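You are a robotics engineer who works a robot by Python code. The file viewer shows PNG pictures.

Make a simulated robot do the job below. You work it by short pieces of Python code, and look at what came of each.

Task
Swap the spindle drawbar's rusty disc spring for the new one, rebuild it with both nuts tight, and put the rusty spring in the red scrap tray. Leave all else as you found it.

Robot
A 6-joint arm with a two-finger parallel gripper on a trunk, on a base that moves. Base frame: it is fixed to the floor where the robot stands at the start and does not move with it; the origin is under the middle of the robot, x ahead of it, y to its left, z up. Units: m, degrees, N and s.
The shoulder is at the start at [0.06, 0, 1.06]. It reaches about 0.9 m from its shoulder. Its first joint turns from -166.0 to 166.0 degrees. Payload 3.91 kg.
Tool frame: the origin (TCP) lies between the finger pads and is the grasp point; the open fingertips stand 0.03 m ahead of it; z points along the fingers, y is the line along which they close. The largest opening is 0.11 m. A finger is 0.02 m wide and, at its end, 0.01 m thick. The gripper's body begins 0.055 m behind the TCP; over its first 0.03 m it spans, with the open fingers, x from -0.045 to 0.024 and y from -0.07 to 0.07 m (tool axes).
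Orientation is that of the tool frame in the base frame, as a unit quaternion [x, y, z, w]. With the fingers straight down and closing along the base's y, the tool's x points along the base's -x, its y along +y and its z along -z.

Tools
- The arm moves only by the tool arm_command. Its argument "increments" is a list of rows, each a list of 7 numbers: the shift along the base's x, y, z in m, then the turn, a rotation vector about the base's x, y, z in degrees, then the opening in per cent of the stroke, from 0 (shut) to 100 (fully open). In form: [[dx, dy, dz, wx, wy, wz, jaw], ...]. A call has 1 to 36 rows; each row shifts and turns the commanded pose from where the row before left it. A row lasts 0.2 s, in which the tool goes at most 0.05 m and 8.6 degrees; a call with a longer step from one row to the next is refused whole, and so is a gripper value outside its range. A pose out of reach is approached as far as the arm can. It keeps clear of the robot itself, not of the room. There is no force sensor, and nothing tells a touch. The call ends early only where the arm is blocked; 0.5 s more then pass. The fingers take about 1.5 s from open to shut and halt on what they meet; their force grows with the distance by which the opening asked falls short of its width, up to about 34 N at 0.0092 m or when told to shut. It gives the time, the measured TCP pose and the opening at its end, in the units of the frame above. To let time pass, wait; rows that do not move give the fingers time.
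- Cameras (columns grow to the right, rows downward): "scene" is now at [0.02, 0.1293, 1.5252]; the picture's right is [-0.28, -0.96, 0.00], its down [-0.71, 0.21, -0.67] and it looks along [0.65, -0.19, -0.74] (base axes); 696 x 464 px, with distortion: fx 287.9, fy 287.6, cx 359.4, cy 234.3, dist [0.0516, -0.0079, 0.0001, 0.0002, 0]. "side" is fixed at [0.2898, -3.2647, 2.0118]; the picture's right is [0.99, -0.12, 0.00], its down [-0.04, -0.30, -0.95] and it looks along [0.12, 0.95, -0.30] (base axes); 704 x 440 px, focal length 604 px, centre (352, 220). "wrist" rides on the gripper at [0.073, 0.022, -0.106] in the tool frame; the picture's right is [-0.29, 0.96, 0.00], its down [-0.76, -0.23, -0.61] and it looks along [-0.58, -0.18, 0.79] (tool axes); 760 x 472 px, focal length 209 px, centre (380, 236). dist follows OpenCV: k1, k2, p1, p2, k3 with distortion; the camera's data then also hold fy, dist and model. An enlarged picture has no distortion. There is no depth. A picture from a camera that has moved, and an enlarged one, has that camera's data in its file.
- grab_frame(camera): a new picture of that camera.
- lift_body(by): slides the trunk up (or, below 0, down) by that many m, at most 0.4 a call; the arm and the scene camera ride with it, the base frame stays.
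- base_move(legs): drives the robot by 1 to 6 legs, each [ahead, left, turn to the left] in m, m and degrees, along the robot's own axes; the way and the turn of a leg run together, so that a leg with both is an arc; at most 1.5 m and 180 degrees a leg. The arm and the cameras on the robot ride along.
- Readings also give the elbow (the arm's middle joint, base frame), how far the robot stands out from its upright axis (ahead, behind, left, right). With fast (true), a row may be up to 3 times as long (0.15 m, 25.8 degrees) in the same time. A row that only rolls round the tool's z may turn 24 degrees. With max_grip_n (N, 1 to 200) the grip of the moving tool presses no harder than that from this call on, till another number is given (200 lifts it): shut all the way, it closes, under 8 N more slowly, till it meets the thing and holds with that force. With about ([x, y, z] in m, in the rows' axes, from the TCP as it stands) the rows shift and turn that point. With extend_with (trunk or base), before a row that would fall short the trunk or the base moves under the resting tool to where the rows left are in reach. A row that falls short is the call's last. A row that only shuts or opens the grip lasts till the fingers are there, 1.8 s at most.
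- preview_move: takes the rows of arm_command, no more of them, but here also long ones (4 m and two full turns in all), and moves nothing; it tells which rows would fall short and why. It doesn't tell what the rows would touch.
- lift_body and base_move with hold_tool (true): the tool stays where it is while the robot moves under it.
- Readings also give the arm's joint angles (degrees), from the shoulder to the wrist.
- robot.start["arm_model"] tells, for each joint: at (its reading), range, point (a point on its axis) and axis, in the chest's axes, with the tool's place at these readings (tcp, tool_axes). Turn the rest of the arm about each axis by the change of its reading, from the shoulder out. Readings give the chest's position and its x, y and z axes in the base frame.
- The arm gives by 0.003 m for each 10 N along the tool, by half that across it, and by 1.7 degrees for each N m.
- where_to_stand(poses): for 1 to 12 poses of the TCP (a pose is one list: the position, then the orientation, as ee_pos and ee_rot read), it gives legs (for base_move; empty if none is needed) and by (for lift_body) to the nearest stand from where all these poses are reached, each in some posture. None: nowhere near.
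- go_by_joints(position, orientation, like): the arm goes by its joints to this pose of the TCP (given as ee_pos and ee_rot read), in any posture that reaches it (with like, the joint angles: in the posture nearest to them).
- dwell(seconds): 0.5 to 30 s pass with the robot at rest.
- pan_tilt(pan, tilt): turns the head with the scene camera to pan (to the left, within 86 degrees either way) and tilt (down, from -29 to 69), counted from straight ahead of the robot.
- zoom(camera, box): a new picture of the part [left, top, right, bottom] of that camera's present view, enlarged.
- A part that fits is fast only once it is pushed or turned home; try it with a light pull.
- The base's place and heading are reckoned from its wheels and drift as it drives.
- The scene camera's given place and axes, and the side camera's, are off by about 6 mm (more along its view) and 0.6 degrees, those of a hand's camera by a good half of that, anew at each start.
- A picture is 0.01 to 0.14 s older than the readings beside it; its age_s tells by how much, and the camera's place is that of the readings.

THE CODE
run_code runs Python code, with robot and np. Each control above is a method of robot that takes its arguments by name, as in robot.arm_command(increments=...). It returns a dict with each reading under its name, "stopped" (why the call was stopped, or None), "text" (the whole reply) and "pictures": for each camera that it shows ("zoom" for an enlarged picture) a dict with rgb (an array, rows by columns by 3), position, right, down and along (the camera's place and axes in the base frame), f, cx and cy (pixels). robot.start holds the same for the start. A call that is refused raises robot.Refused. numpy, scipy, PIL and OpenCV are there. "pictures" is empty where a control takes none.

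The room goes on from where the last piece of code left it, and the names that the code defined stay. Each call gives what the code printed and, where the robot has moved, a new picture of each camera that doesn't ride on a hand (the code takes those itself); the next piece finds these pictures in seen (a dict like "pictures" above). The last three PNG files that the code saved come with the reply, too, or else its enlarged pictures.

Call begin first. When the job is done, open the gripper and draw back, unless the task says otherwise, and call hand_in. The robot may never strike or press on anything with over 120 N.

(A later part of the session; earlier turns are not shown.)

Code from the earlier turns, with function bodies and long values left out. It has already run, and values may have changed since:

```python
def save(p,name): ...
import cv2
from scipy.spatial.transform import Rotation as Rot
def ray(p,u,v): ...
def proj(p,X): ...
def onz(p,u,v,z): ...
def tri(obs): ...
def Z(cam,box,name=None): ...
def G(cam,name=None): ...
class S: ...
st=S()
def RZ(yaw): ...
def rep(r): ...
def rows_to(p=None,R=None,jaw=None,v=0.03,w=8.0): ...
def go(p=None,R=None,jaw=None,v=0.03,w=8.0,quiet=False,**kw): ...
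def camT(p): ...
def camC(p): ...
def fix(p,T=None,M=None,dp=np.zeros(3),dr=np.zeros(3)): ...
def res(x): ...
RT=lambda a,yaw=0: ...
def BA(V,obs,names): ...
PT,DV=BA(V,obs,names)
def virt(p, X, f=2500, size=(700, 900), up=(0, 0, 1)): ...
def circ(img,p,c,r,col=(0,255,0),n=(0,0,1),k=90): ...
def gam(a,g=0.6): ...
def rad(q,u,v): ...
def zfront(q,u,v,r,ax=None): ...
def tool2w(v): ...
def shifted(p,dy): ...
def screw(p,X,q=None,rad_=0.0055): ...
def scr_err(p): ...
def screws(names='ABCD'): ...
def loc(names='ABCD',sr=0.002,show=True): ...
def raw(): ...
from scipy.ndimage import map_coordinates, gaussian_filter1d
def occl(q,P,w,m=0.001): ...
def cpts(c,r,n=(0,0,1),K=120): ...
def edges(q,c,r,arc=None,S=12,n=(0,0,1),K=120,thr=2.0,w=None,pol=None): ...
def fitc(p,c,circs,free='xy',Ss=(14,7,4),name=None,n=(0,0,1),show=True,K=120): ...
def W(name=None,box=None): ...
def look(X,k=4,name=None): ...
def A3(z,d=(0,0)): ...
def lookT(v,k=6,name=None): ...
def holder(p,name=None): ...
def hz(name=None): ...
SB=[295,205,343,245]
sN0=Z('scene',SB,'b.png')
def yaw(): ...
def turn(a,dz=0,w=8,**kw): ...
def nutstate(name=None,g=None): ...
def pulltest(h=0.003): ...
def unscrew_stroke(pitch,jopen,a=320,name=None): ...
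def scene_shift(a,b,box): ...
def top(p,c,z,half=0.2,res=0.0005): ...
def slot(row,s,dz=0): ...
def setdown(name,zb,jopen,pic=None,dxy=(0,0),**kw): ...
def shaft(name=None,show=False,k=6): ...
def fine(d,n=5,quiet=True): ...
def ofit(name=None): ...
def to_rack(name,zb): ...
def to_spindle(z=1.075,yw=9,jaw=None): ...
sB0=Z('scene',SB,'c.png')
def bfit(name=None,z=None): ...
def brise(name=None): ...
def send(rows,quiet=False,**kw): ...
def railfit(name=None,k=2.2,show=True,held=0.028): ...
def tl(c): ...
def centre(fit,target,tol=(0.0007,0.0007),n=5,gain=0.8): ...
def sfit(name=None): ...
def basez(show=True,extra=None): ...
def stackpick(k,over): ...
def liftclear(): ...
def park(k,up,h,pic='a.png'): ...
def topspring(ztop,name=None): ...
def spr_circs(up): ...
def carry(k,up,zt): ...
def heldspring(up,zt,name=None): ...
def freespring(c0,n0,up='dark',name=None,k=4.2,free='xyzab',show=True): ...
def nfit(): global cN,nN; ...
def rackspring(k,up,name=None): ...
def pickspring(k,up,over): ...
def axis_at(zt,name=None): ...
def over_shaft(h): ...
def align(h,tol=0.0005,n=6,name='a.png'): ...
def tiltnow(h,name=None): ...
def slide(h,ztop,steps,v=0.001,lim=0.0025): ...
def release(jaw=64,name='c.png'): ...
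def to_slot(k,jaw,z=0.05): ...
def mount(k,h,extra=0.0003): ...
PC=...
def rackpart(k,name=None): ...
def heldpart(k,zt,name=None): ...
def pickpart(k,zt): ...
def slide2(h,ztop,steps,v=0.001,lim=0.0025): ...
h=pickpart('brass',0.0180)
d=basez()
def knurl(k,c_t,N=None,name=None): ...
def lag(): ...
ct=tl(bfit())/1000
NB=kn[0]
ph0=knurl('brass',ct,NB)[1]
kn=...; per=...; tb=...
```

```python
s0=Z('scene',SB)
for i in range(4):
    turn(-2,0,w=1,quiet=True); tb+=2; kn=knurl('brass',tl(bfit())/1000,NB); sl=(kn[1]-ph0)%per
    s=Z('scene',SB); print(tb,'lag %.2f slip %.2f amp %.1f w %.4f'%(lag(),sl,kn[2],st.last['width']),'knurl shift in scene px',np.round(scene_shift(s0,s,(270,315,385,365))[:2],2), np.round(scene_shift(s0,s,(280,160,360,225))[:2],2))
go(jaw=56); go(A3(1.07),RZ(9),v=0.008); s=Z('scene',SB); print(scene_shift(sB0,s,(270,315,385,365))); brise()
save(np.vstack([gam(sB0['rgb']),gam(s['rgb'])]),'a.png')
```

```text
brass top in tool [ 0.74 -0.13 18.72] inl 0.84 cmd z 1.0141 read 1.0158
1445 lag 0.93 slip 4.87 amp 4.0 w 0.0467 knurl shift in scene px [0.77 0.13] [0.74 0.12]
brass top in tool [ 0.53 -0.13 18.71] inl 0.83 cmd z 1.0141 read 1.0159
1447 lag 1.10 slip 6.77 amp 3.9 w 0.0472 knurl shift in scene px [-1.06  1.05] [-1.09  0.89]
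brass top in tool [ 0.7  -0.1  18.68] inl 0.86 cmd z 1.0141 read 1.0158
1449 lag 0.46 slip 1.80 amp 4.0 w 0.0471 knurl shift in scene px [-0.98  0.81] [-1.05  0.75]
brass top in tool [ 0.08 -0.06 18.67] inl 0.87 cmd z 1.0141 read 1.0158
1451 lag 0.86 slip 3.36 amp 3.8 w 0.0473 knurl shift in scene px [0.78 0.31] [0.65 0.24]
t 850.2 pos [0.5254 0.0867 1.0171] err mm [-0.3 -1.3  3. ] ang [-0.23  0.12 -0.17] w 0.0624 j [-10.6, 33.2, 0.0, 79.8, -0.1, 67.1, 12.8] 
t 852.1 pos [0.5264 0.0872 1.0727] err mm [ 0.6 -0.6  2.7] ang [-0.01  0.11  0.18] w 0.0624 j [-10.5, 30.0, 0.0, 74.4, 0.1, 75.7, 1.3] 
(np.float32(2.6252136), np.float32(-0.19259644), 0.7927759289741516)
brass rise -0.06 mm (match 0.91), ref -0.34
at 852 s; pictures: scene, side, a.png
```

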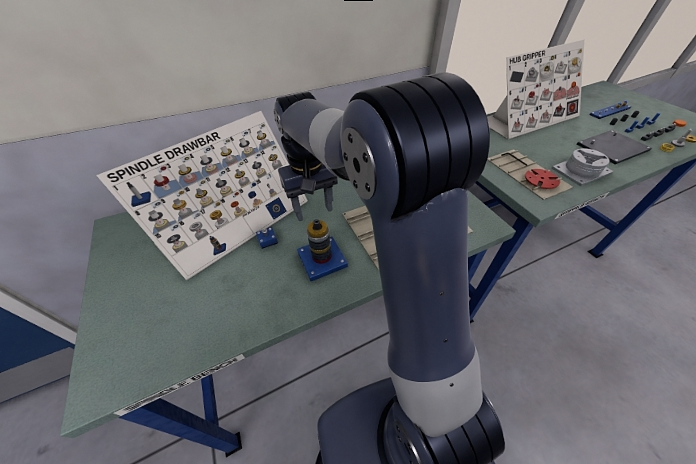

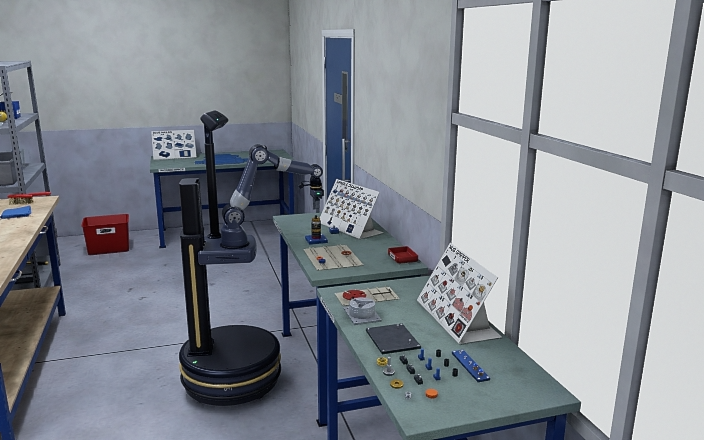

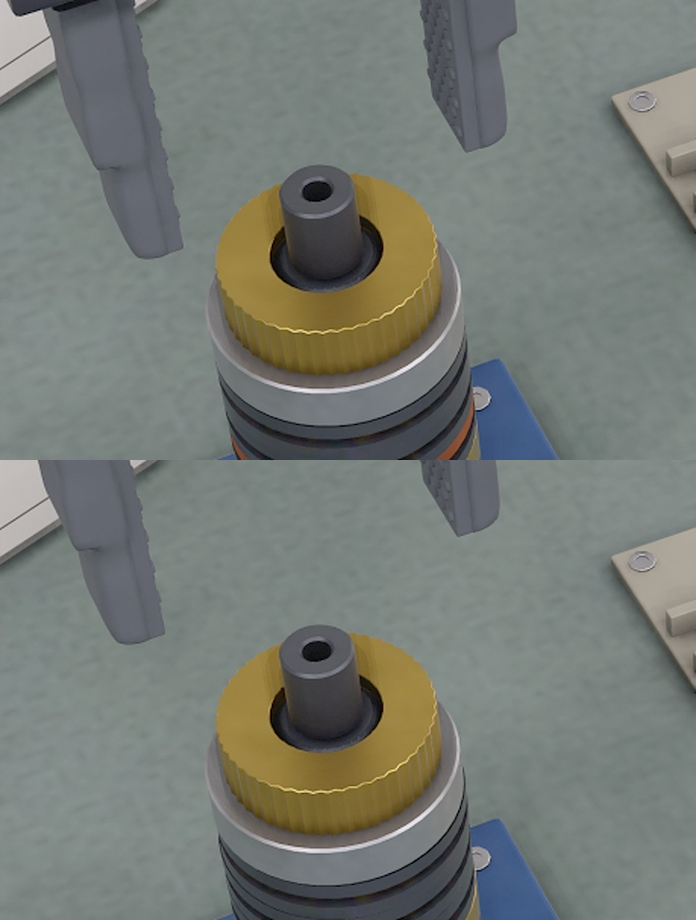

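```python
def axis2(zt,name=None):
    d=basez(show=False); axis_at.dz=d[2]
    p=look(A3(0.995),5.5); c0=np.r_[PT['S'][:2],0.9967]-d[:3]
    c=fitc(p,c0,[(0,0.0239,(0,80))],'xy',name=name,show=False,Ss=(10,6,4),K=360); axis2.alt=c0
    return np.array([c[0]+axis2.off[0],c[1]+axis2.off[1],st.p[2]-zt])
axis2.off=np.zeros(2); dd=[]
for z in (1.055,1.047):
    go(A3(z),v=0.004,quiet=True); a=axis_at(0.03); b=axis2(0.03); print(a[:2],b[:2],axis2.alt[:2]); dd.append((a-b)[:2])
axis2.off=np.mean(dd,0); print(axis2.off*1000)
to_slot('orange',43,0.05); h=pickpart('orange',0.0240); assert fitc.inl>0.6
to_spindle(1.06,9); nom=(np.array([0.5254,0.0879,0])-st.R.apply([h[0],h[1],0]))[:2]
go([nom[0],nom[1],1.0146+0.007+0.002+h[2]-0.0008],v=0.003,quiet=True)
c=centre(lambda:axis2(h[2],'b.png'),h,(0.0004,1),n=8,gain=0.6); print(st.p,nom,axis_at.dz)
s=Z('scene',SB,'c.png')
```

```text
[0.5245 0.0879] [0.5246 0.0881] [0.5249 0.0881]
[0.5255 0.0881] [0.5257 0.0883] [0.5259 0.0882]
[-0.16   -0.1757]
t 860.7 pos [ 0.5166 -0.2435  0.9223] err mm [-0.4 -2.4  1.8] ang [-0.1   0.24 -0.24] w 0.0470 j [28.1, 47.2, 0.0, 74.4, -0.3, 58.7, -126.7] 
   z by rails 0.8782, by size 0.8761 (inl 0.95)
   z by rails 0.8784, by size 0.8767 (inl 0.87)
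  at [ 0.57 -0.25 24.8 ] inl 0.57
   z by rails 0.8782, by size 0.8764 (inl 0.88)
  at [ 0.54  0.31 24.4 ] inl 0.54
   z by rails 0.8778, by size 0.8761 (inl 0.88)
  at [-0.71  0.71 24.8 ] inl 0.56
   z by rails 0.8780, by size 0.8763 (inl 0.88)
  at [-0.03 -0.49 24.  ] inl 0.56
t 866.1 pos [ 0.5171 -0.2432  0.9034] err mm [-0.2 -2.7  1.4] ang [-0.25  0.06 -0.24] w 0.0325 j [28.0, 48.7, 0.0, 75.4, -0.2, 55.6, -126.7] 
held [-0.97 -0.38 25.48] inl 0.96 w 0.0324
t 874.0 pos [0.5263 0.0861 1.0608] err mm [ 0.5 -1.7  0.8] ang [ 0.24 -0.1   0.06] w 0.0324 j [-10.5, 30.2, 0.0, 76.0, 0.1, 73.6, 1.3] 
  at [-0.99 -2.03 25.48] inl 0.64
  at [-0.75 -0.13 25.48] inl 0.62
[0.5246 0.0871 1.0483] [0.5244 0.0881] 0.0017350264737009855
at 876 s; pictures: scene, side, a.png, b.png, c.png
```

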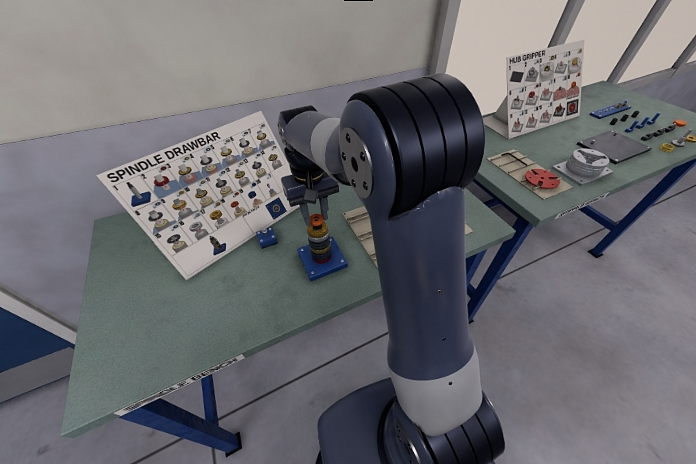

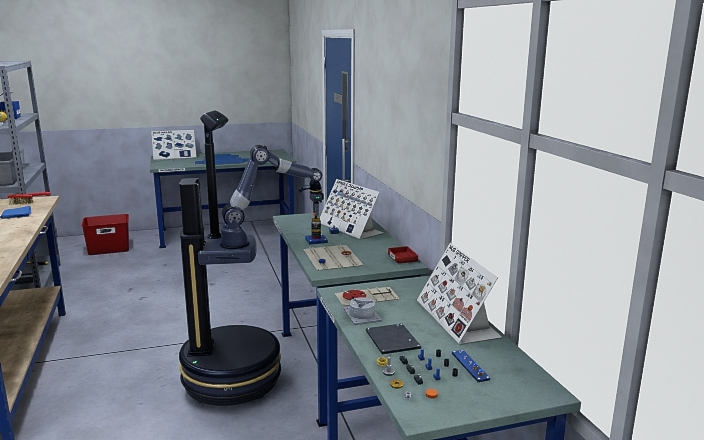

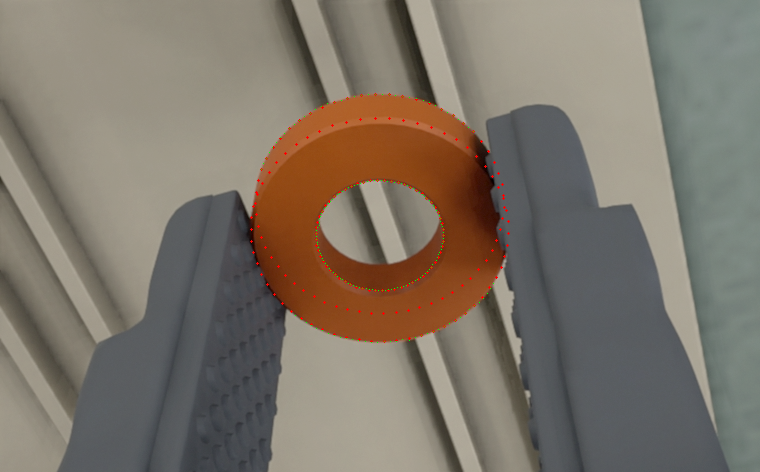

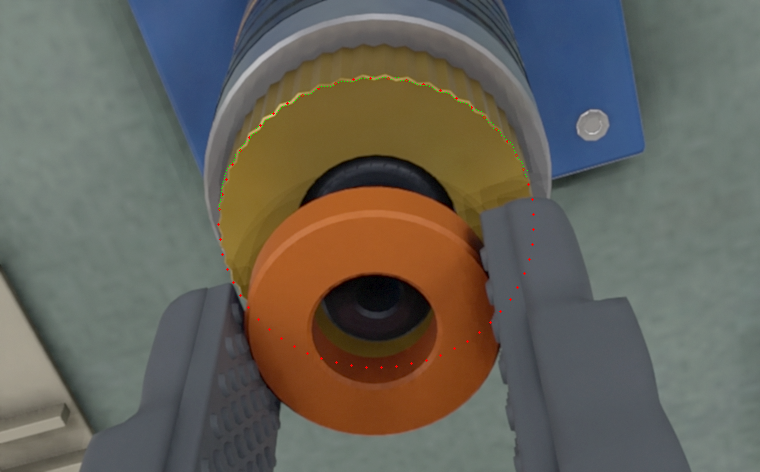

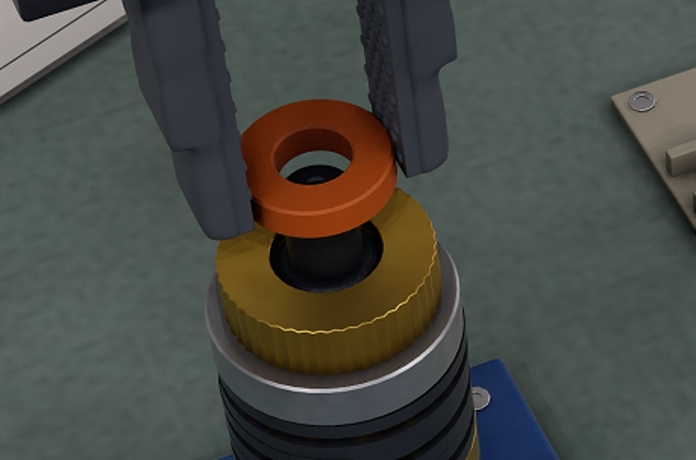

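```python
def bore_check(h,H_,rb,name=None):
    d=basez(show=False); p=lookT([0,0,0.03],6); q=fix(p)
    cs=fitc(p,PT['S']-d[:3],[(-0.0007,0.008,(125,180))],'xy',show=False,Ss=(8,5,3),K=240); ns=fitc.N
    cb=fitc(p,tool2w([h[0],h[1],h[2]+H_]),[(0.0005,rb,(125,180))],'xy',show=False,Ss=(6,4,3),K=240)
    print('  shaft',tl(cs),'bore bottom',tl(cb),'true-cmd z %.1f'%(d[2]*1000),ns,fitc.N)
    if name:
        im=gam(p['rgb']).copy(); circ(im,q,cs-[0,0,0.0007],0.008,(0,255,0),k=40); circ(im,q,cb+[0,0,0.0005],rb,(255,0,0),k=40); save(im,name)
    return cs,cb,d
ho=np.array([-0.0002,-0.0002,0.0242])
bore_check(ho,0.007,0.0085,'a.png')
fine([0.0003,0.0003,-0.002],4); bore_check(ho,0.007,0.0085,'b.png'); print(tl(axis2(0.03)))
```

```text
shaft [-1.16 -0.17 35.5 ] bore bottom [ 0.   -0.17 31.2 ] true-cmd z 1.8 73 73
  shaft [-1.24 -0.61 32.74] bore bottom [ 0.01 -0.17 31.2 ] true-cmd z 1.0 73 73
[-0.75 -0.65 30.  ]
at 877 s; pictures: scene, side, a.png, b.png
```

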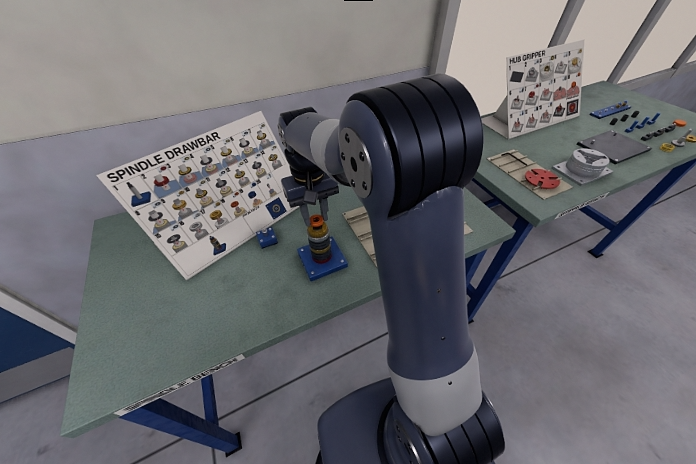

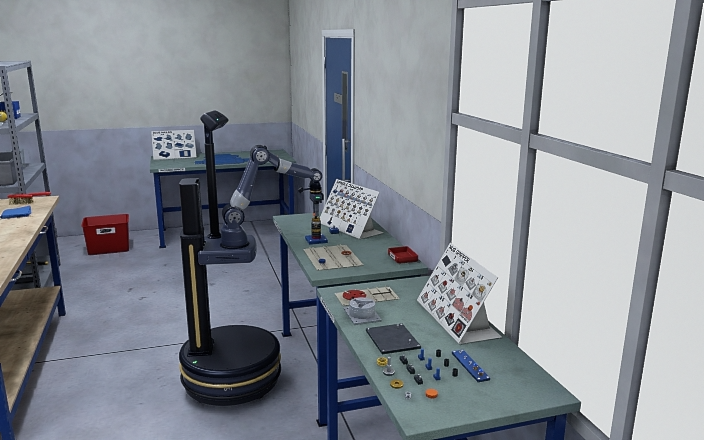

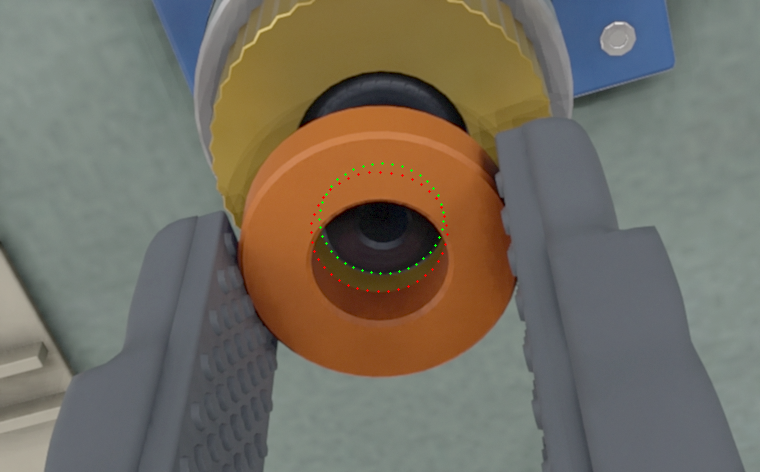

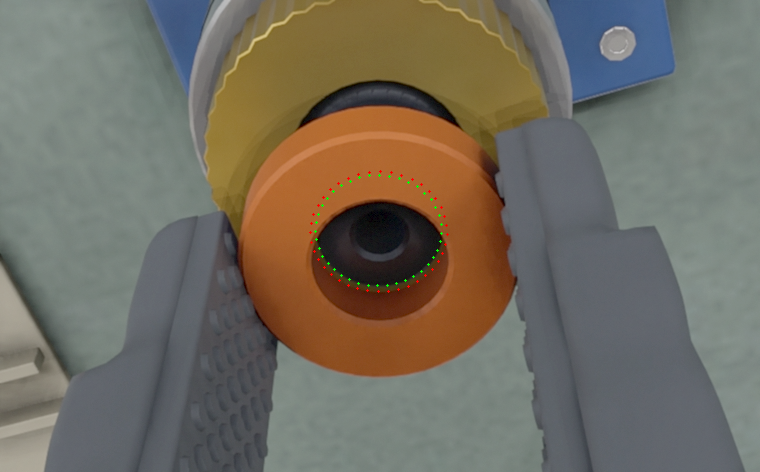

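```python
c=centre(lambda:axis2(0.0242),[-0.0001,-0.0002,0.0242],(0.0004,1),n=6,gain=0.6); bore_check(ho,0.007,0.0085,'a.png'); print(st.p)
xy=0.5*(st.p[:2]+(np.array([0.5254,0.0879,0])-st.R.apply([ho[0],ho[1],0]))[:2]); print(xy)
go([xy[0],xy[1],st.p[2]-0.003],v=0.0007,quiet=True); d=basez(); save(gam(lookT([0,0,0.03],6)['rgb']),'b.png')
if d[2]<0.002:
    ok=slide2(ho,1.0037,[0.003,0.004])
    if ok:
        s=Z('scene',SB); go(jaw=43); go(A3(1.07),v=0.008,quiet=True); s2=Z('scene',SB); save(np.vstack([gam(s['rgb']),gam(s2['rgb'])]),'c.png'); print(scene_shift(sN0,s2,(265,285,385,345)))
```

```text
at [-0.75 -0.65 24.2 ] inl 0.67
  at [ 0.01  0.1  24.2 ] inl 0.68
  shaft [-0.5   0.12 32.42] bore bottom [-0.01 -0.16 31.2 ] true-cmd z 0.7 73 73
[0.5253 0.0872 1.0463]
[0.5252 0.0876]
['A', 'B', 'C'] true-cmd mm [-0.21 -0.58  2.56] sd [0.44 0.47 0.29] cost 2.4
at 880 s; pictures: scene, side, a.png, b.png
```

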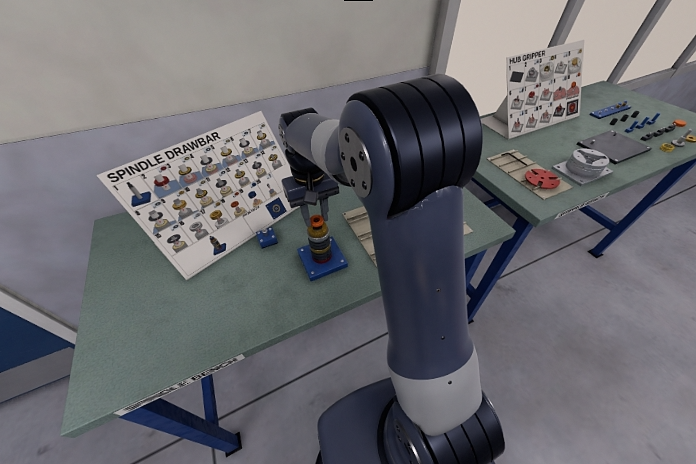

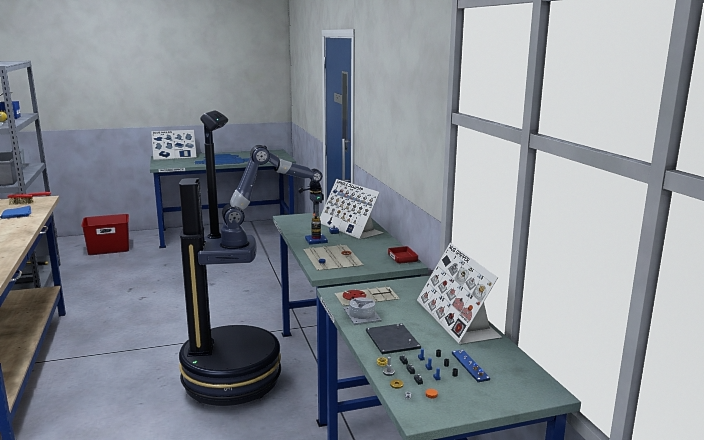

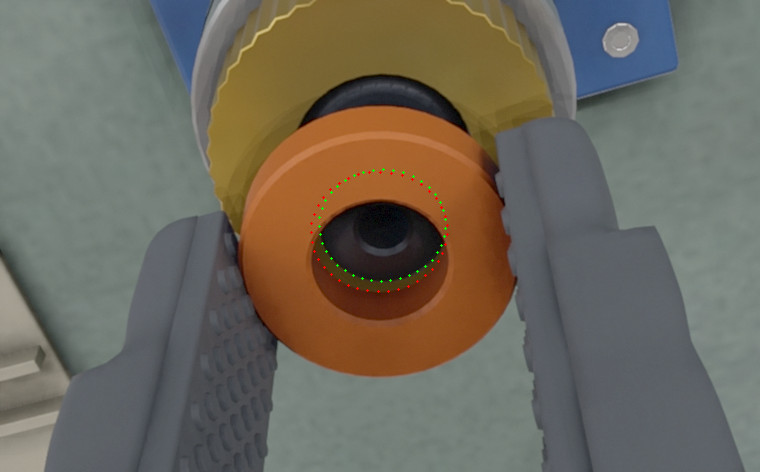

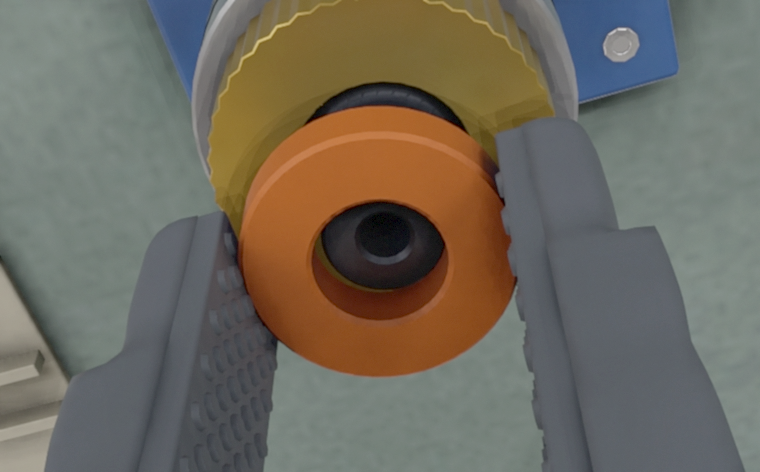

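```python
fine(st.R.apply([-0.0002,0.0007,0]),4); d=basez(); save(gam(lookT([0,0,0.03],6)['rgb']),'b.png')
if d[2]<0.0018:
    ok=slide2(ho,1.0037,[0.003,0.004])
    if ok:
        s=Z('scene',SB); go(jaw=43); go(A3(1.07),v=0.008,quiet=True); s2=Z('scene',SB); save(np.vstack([gam(s['rgb']),gam(s2['rgb'])]),'c.png'); print(scene_shift(sN0,s2,(265,285,385,345)))
```

```text
['A', 'B', 'C'] true-cmd mm [-0.28 -0.92  1.52] sd [0.44 0.47 0.29] cost 2.0
  top 1.0169  true-cmd [-0.4 -0.7  0.8]
  top 1.0142  true-cmd [-0.3 -0.7  2.1]
  top 1.0105  true-cmd [-0.2 -0.7  2.4]
  top 1.0053  true-cmd [-0.6 -0.7  1.2]
  top 1.0043  true-cmd [-0.3 -0.9  1.8]
  top 1.0044  true-cmd [-0.3 -0.8  2.5]
  top 1.0043  true-cmd [-0.4 -0.6  3.1]
  HALT
at 886 s; pictures: scene, side, b.png
```

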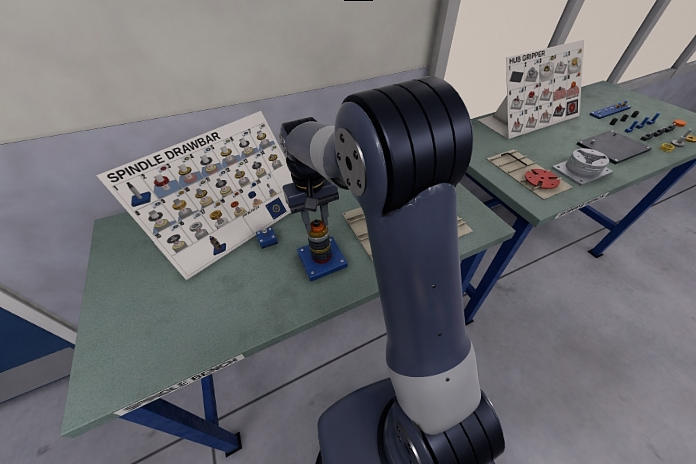

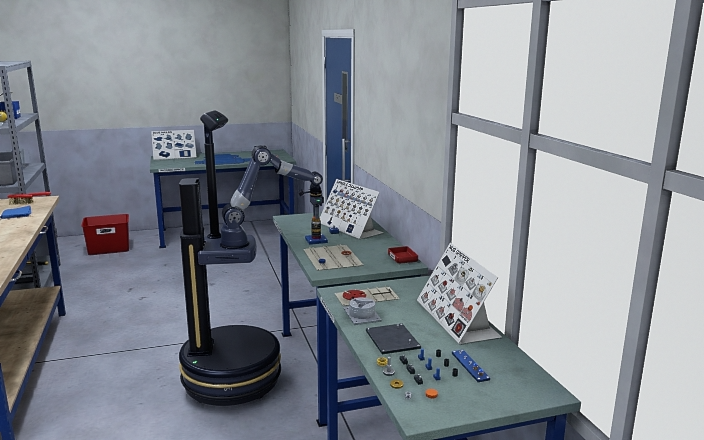

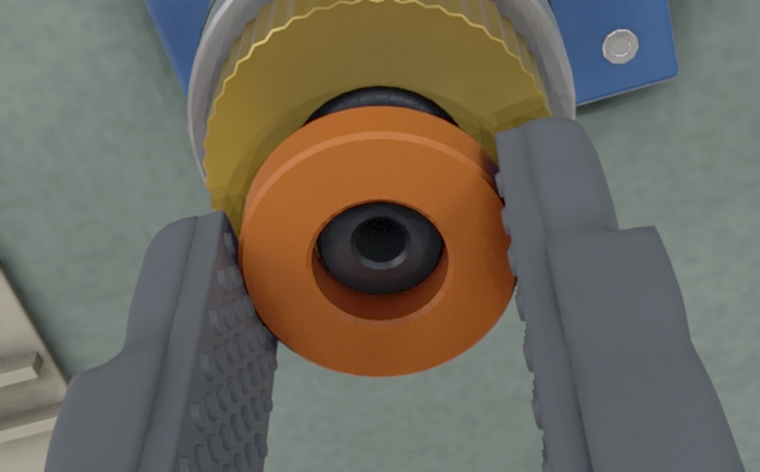

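```python
fine([0,0,0.0015],2); go(jaw=43); go(A3(1.07),v=0.008,quiet=True); s2=Z('scene',SB); save(np.vstack([gam(ofit.s['rgb']),gam(s2['rgb'])]),'c.png'); print(scene_shift(ofit.s,s2,(255,235,395,312)),scene_shift(ofit.s,s2,(280,160,360,225)))
to_slot('blue',44,0.055); h=pickpart('blue',0.0175); assert fitc.inl>0.6
to_spindle(1.06,9); nom=(np.array([0.5255,0.0882,0])-st.R.apply([h[0],h[1],0]))[:2]
go([nom[0],nom[1],1.0146+0.014+0.0025+h[2]-0.001],v=0.003,quiet=True)
c=centre(lambda:axis2(h[2],'b.png'),h,(0.0004,1),n=8,gain=0.6); print(st.p,nom,axis_at.dz)
```

```text
t 887.4 pos [0.5254 0.0887 1.0287] err mm [0.1 0.4 1.8] ang [-0.12  0.11  0.06] w 0.0473 j [-10.7, 32.4, 0.0, 78.7, -0.1, 68.9, 1.6] 
(np.float32(-1.0044708), np.float32(-0.82414246), 0.9408053159713745) (np.float32(-0.10076904), np.float32(-0.114974976), 0.9524015784263611)
t 896.2 pos [ 0.5248 -0.2952  0.927 ] err mm [-0.8  0.2  1.5] ang [ 0.06  0.25 -0.08] w 0.0484 j [32.5, 51.1, 0.0, 65.8, 0.0, 63.2, -131.5] 
   z by rails 0.8850, by size 0.8835 (inl 0.89)
   z by rails 0.8852, by size 0.8837 (inl 0.90)
  at [ 0.4   0.53 18.3 ] inl 0.72
   z by rails 0.8848, by size 0.8836 (inl 0.90)
  at [-0.6  -0.49 18.1 ] inl 0.78
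   z by rails 0.8848, by size 0.8834 (inl 0.88)
  at [-0.    0.63 17.6 ] inl 0.75
   z by rails 0.8846, by size 0.8833 (inl 0.89)
  at [-0.84 -0.04 17.8 ] inl 0.75
   z by rails 0.8848, by size 0.8834 (inl 0.87)
  at [ 0.6  -0.68 17.6 ] inl 0.75
   z by rails 0.8856, by size 0.8843 (inl 0.87)
  at [ 0.14 -0.02 16.8 ] inl 0.73
t 903.6 pos [ 0.5261 -0.2932  0.9043] err mm [-0.9  1.7  1.9] ang [ 0.09 -0.07 -0.08] w 0.0347 j [32.4, 53.2, 0.0, 66.6, 0.1, 60.2, -131.4] 
held [ 0.75 -0.01 17.78] inl 0.76 w 0.0347
t 912.5 pos [0.5243 0.0871 1.062 ] err mm [-1.5 -0.7  2. ] ang [0.11 0.01 0.18] w 0.0347 j [-10.4, 30.2, 0.0, 75.8, 0.1, 73.9, 1.3] 
  at [ 0.56 -1.31 17.78] inl 0.72
  at [ 0.74  0.23 17.78] inl 0.68
[0.5264 0.0875 1.0479] [0.5262 0.0883] 0.0011764364625661793
at 915 s; pictures: scene, side, c.png, a.png, b.png
```

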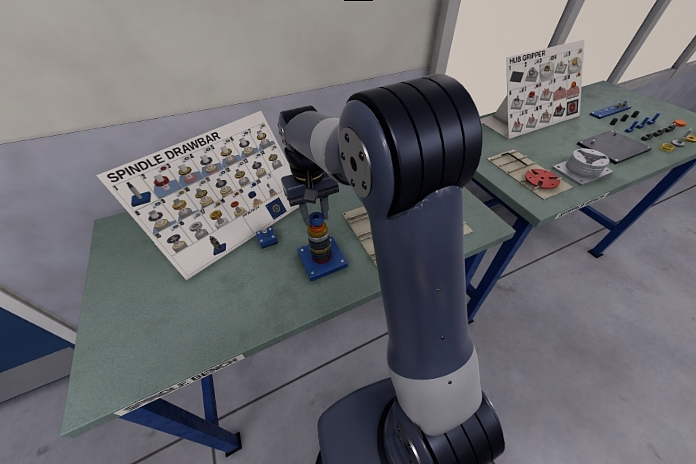

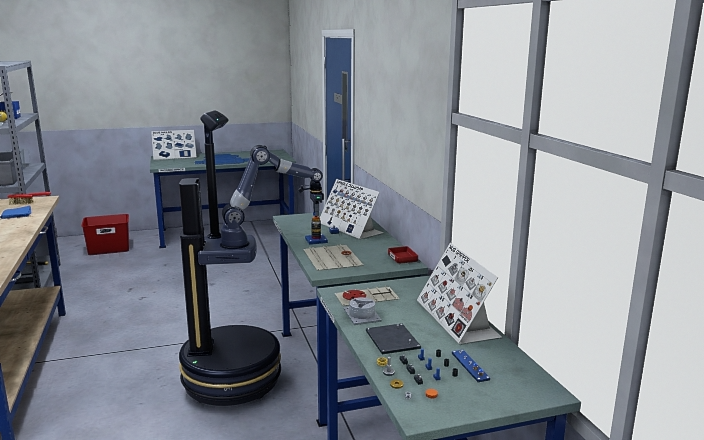

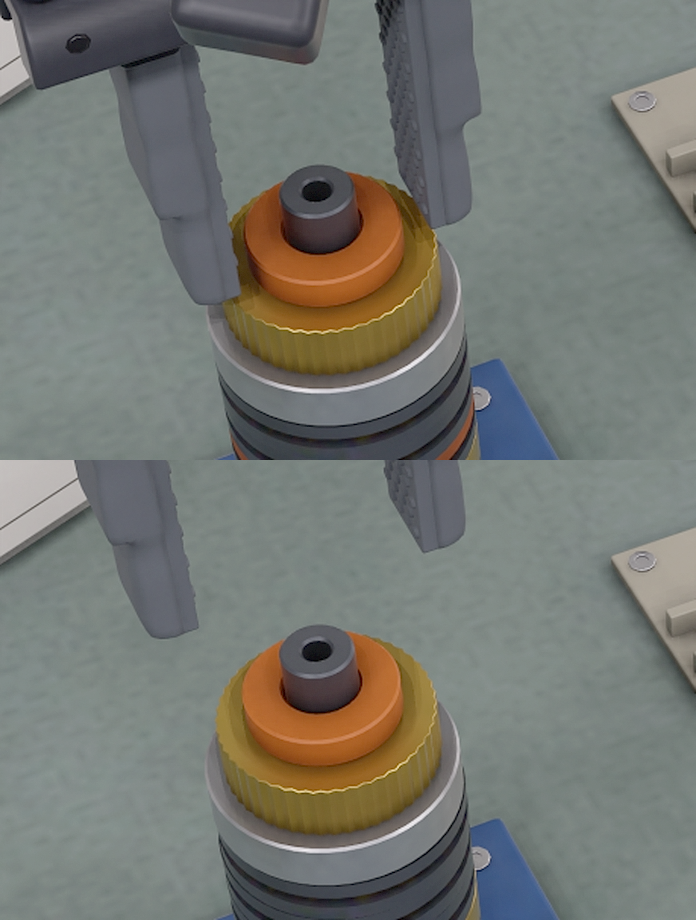

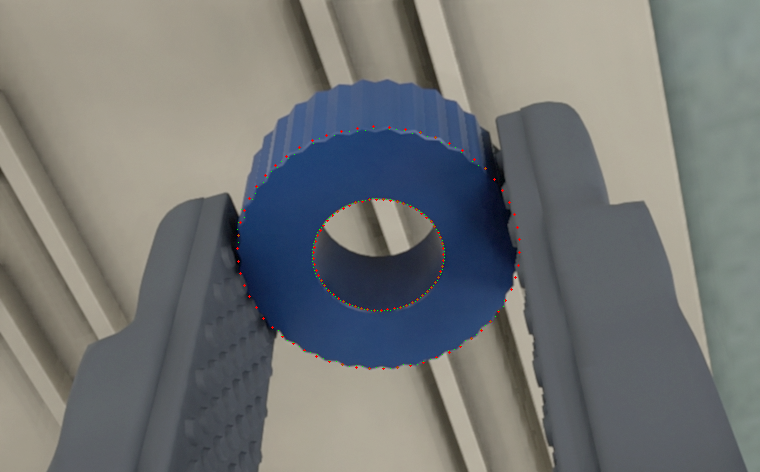

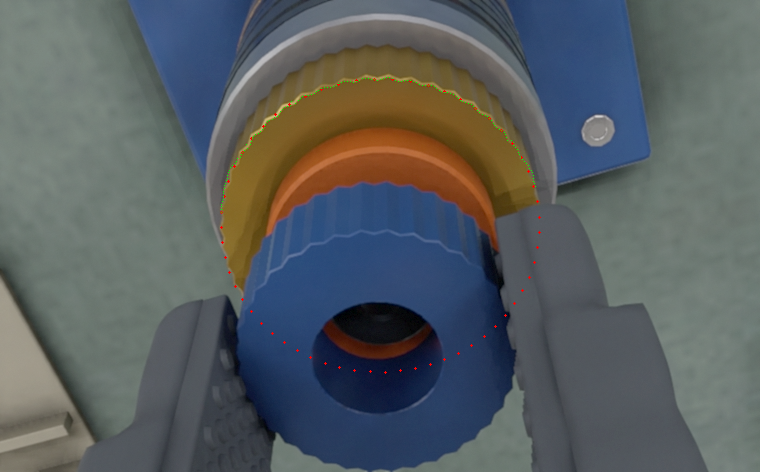

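```python
hb=np.array([0.0009,0.0,0.0175])
bore_check(hb,0.014,0.00825,'a.png')
go([st.p[0],0.5*(st.p[1]+nom[1]),st.p[2]-0.0015],v=0.0005,quiet=True); cs,cb,d=bore_check(hb,0.014,0.00825,'b.png'); print(tl(axis2(0.03)))
```

```text
shaft [ 0.47  0.18 34.46] bore bottom [ 0.79 -0.02 31.5 ] true-cmd z 1.2 73 74
  shaft [ 0.53 -0.38 32.77] bore bottom [ 0.81 -0.01 31.5 ] true-cmd z 1.0 74 74
[ 0.91 -0.36 30.  ]
at 916 s; pictures: scene, side, a.png, b.png
```

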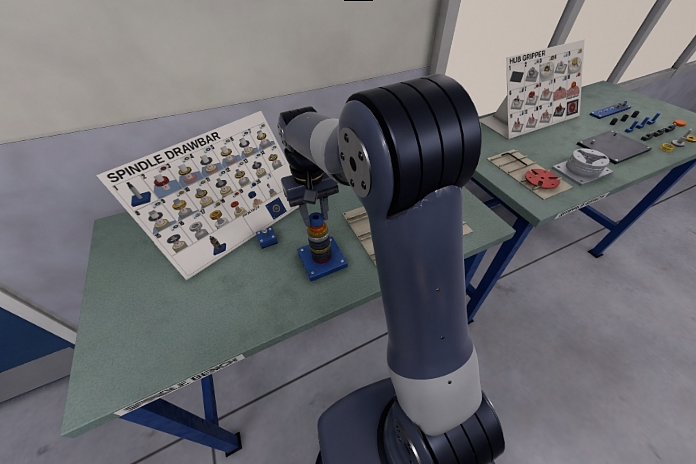

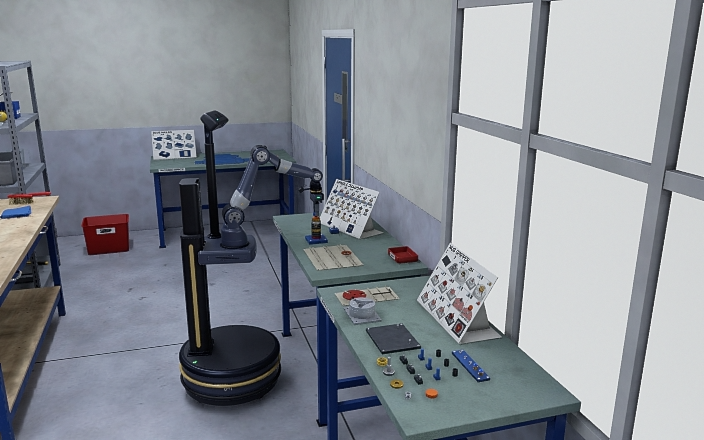

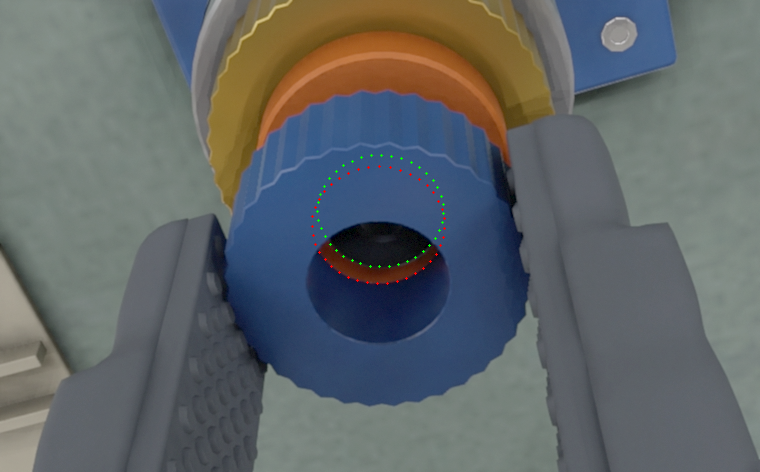

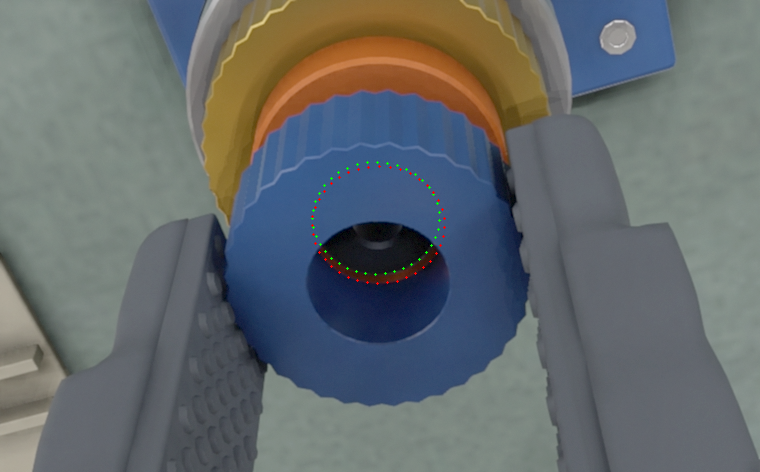

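```python
ok=slide2(hb,1.0235,[0.002,0.001,0.0015],v=0.0005,lim=0.0025); save(gam(lookT([0,0,0.03],6)['rgb']),'b.png')
def lrise(name=None):
    s=Z('scene',SB,name); a=scene_shift(sN0,s,(265,135,365,275)); b=scene_shift(sN0,s,(260,385,400,440))
    print('lock nut rise %.2f mm (match %.2f), ref %.2f'%(-(a[1]-b[1])/3.3,a[2],b[1])); return -(a[1]-b[1])/3.3
lrise('c.png')
```

```text
top 1.0281  true-cmd [-0.4 -0.4  1.2]
  top 1.0278  true-cmd [-0.5 -0.6  1.9]
  top 1.0259  true-cmd [-0.4 -0.4  1.5]
  top 1.0250  true-cmd [-0.8 -0.3  2.1]
  top 1.0250  true-cmd [-0.8 -0.2  3.6]
  HALT
lock nut rise 5.81 mm (match 0.76), ref -0.66
at 920 s; pictures: scene, side, b.png, c.png
```

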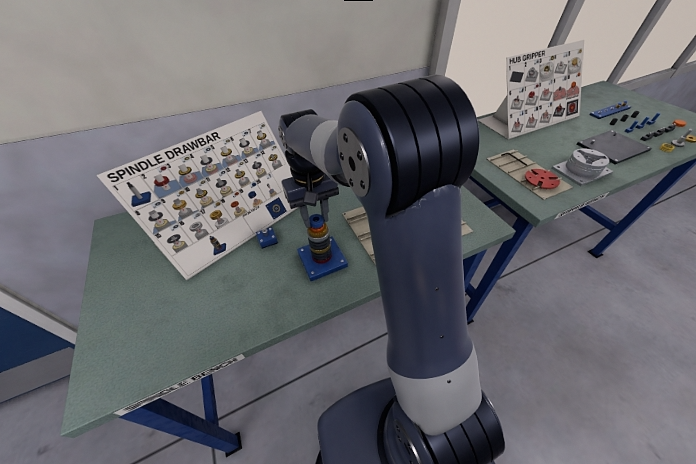

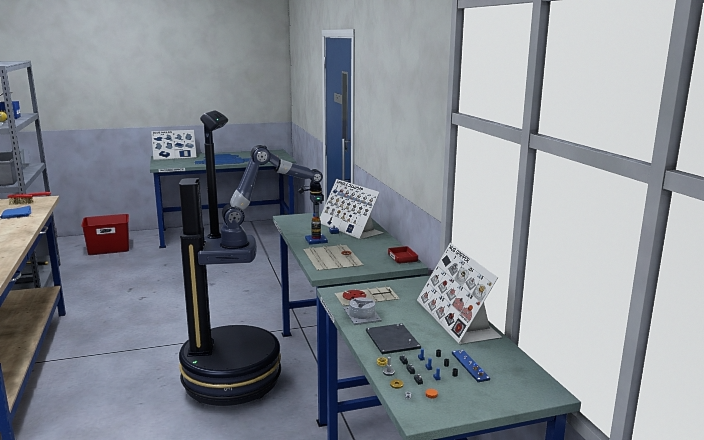

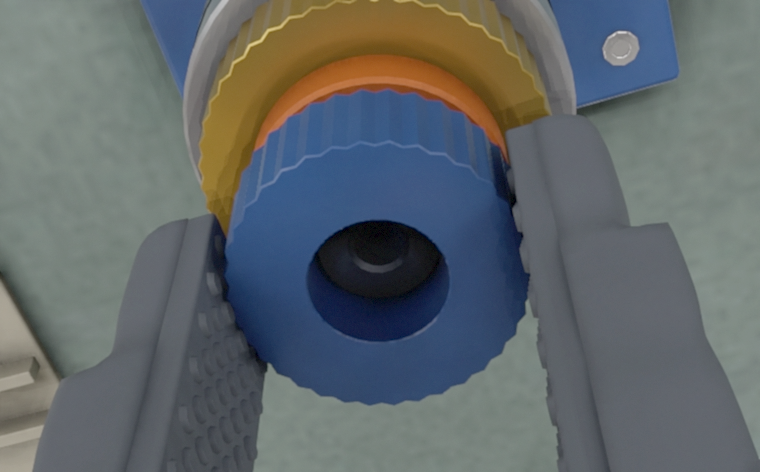

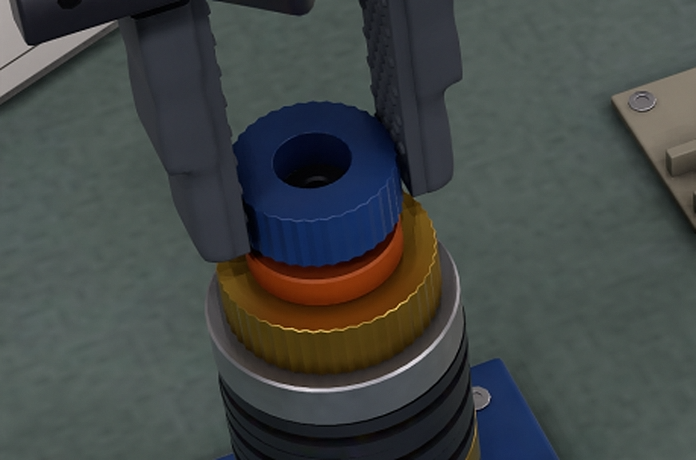

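```python
Cc=st.p+st.R.apply([hb[0],hb[1],0]); rows=[]; p_=st.p.copy(); n=27
for i in range(1,n+1):
    R_=Rot.from_euler('z',-159*i/n,degrees=True)*st.R; pn=Cc-R_.apply([hb[0],hb[1],0]); rows.append(list(pn-p_)+[0,0,-159/n,0]); p_=pn
send(rows); tl_=159
go(jaw=45,quiet=True); go([0.5257,0.0880,1.0400],quiet=True); turn(320,w=16,quiet=True); r0=lrise()
def lfit():
    p=lookT([0,0,0.022],6); c=fitc(p,tool2w([0,0,0.0178]),PC['blue'][0],'xyz',show=False); print('lock nut in tool',tl(c),'inl %.2f'%fitc.inl); return c
lfit()
for k in range(3):
    go(jaw=0,quiet=True); turn(-320,-0.0013,w=8); tl_+=320
    go(jaw=45,quiet=True); turn(320,w=16,quiet=True); print(tl_); r1=lrise('a.png'); lfit()
    if not 0.9<r0-r1<1.8: print('not threading as expected'); break
    r0=r1
```

```text
t 925.9 pos [0.5241 0.0872 1.0422] err mm [-0.6 -0.1  3.3] ang [ 0.    0.   -0.09] w 0.0347 j [-10.5, 31.2, 0.0, 78.0, -0.1, 70.7, 160.6] 
lock nut rise 5.19 mm (match 0.85), ref -0.01
lock nut in tool [-0.99 -0.02 17.1 ] inl 0.66
t 940.9 pos [0.5231 0.0855 1.0412] err mm [-2.6 -2.5  2.5] ang [ 0.25 -0.05 -0.23] w 0.0350 j [-10.4, 31.5, 0.0, 77.9, 0.3, 70.5, 160.6] 
479
lock nut rise 3.85 mm (match 0.85), ref -0.03
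lock nut in tool [-0.11  0.01 16.74] inl 0.66
t 955.6 pos [0.5247 0.0872 1.0386] err mm [-1.  -0.8  1.2] ang [ 0.06 -0.22 -0.2 ] w 0.0346 j [-10.5, 31.5, 0.0, 78.2, 0.1, 70.0, 160.6] 
799
lock nut rise 2.49 mm (match 0.87), ref -0.00
lock nut in tool [-1.28 -0.83 16.36] inl 0.67
t 970.0 pos [0.5248 0.0854 1.0372] err mm [-0.9 -2.6  1.1] ang [ 0.28 -0.16 -0.2 ] w 0.0350 j [-10.5, 31.6, 0.0, 78.3, 0.2, 69.8, 160.6] 
1119
lock nut rise 1.14 mm (match 0.88), ref -0.06
lock nut in tool [-0.63  0.08 17.03] inl 0.68
at 975 s; pictures: scene, side, a.png
```

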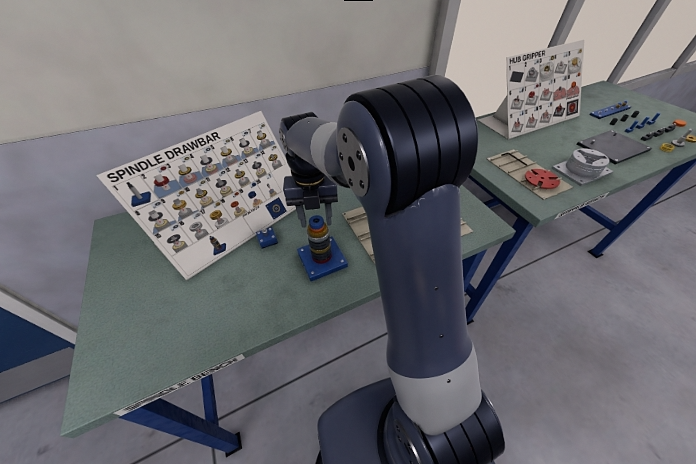

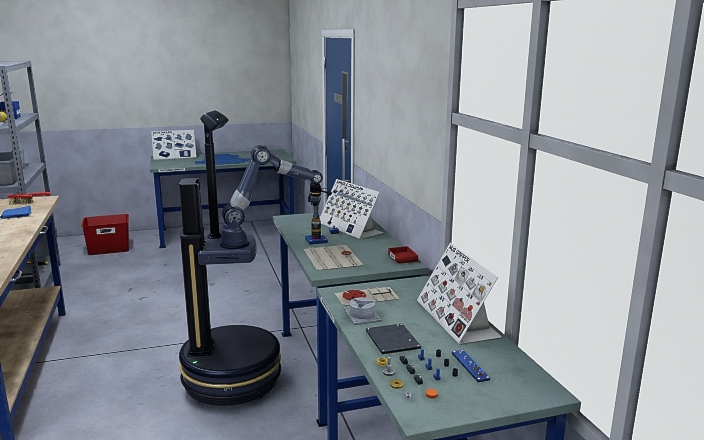

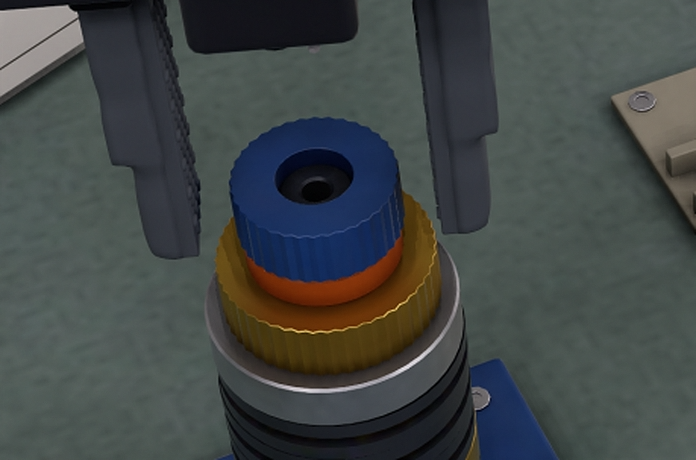

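```python
go(jaw=0,quiet=True); turn(-200,-0.0007,w=8); tl_+=200
go(jaw=45,quiet=True); turn(160,w=16,quiet=True); go(jaw=0,quiet=True)
ct=tl(lfit())/1000; kn=knurl('blue',ct); print(kn); NL=kn[0]; per=360/NL
turn(-70,-0.0003,w=5,quiet=True); tl_+=70; ct=tl(lfit())/1000; kn=knurl('blue',ct,NL); print(tl_,'lag %.2f'%lag(),kn); ph0=kn[1]
for i in range(22):
    turn(-4,0,w=2,quiet=True); tl_+=4; kn=knurl('blue',ct,NL,'a.png'); sl=(kn[1]-ph0+per/2)%per-per/2
    print(tl_,'lag %.2f slip %.2f amp %.1f w %.4f'%(lag(),sl,kn[2],st.last['width']))
    if lag()>1.0 or abs(sl)>1.5: break
lrise('b.png')
```

```text
t 981.3 pos [0.5229 0.0878 1.0367] err mm [-2.8 -0.2  1.3] ang [0.17 0.19 0.21] w 0.0351 j [-10.5, 31.7, 0.0, 78.4, 0.2, 70.0, 40.2] 
lock nut in tool [-0.36  0.05 17.  ] inl 0.70
(np.int64(36), np.float64(3.032258510149352), np.float64(2.4131283637697516))
lock nut in tool [-0.6  -0.09 17.51] inl 0.77
1389 lag -0.15 (np.int64(36), np.float64(3.1751422112296357), np.float64(3.334481905354772))
1393 lag 0.21 slip 0.04 amp 3.2 w 0.0347
1397 lag 0.11 slip -0.02 amp 3.3 w 0.0347
1401 lag 0.16 slip 0.03 amp 3.1 w 0.0347
1405 lag 0.31 slip -0.06 amp 3.4 w 0.0347
1409 lag 0.24 slip 0.08 amp 3.2 w 0.0347
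1413 lag 0.48 slip 0.10 amp 3.1 w 0.0347
1417 lag 0.16 slip 0.27 amp 2.7 w 0.0347
1421 lag 0.49 slip 0.21 amp 3.0 w 0.0347
1425 lag 0.49 slip 0.35 amp 3.0 w 0.0347
1429 lag 0.15 slip 0.28 amp 3.2 w 0.0347
1433 lag 0.22 slip 0.33 amp 3.0 w 0.0347
1437 lag 0.29 slip 0.28 amp 3.1 w 0.0347
1441 lag 0.49 slip 0.28 amp 2.9 w 0.0347
1445 lag 0.36 slip 0.31 amp 2.8 w 0.0347
1449 lag 0.69 slip 0.41 amp 3.0 w 0.0347
1453 lag 0.57 slip 0.63 amp 3.2 w 0.0347
1457 lag 0.78 slip 0.95 amp 3.1 w 0.0347
1461 lag 0.30 slip 3.04 amp 1.2 w 0.0347
lock nut rise -0.08 mm (match 0.87), ref 0.76
at 1000 s; pictures: scene, side, a.png, b.png
```

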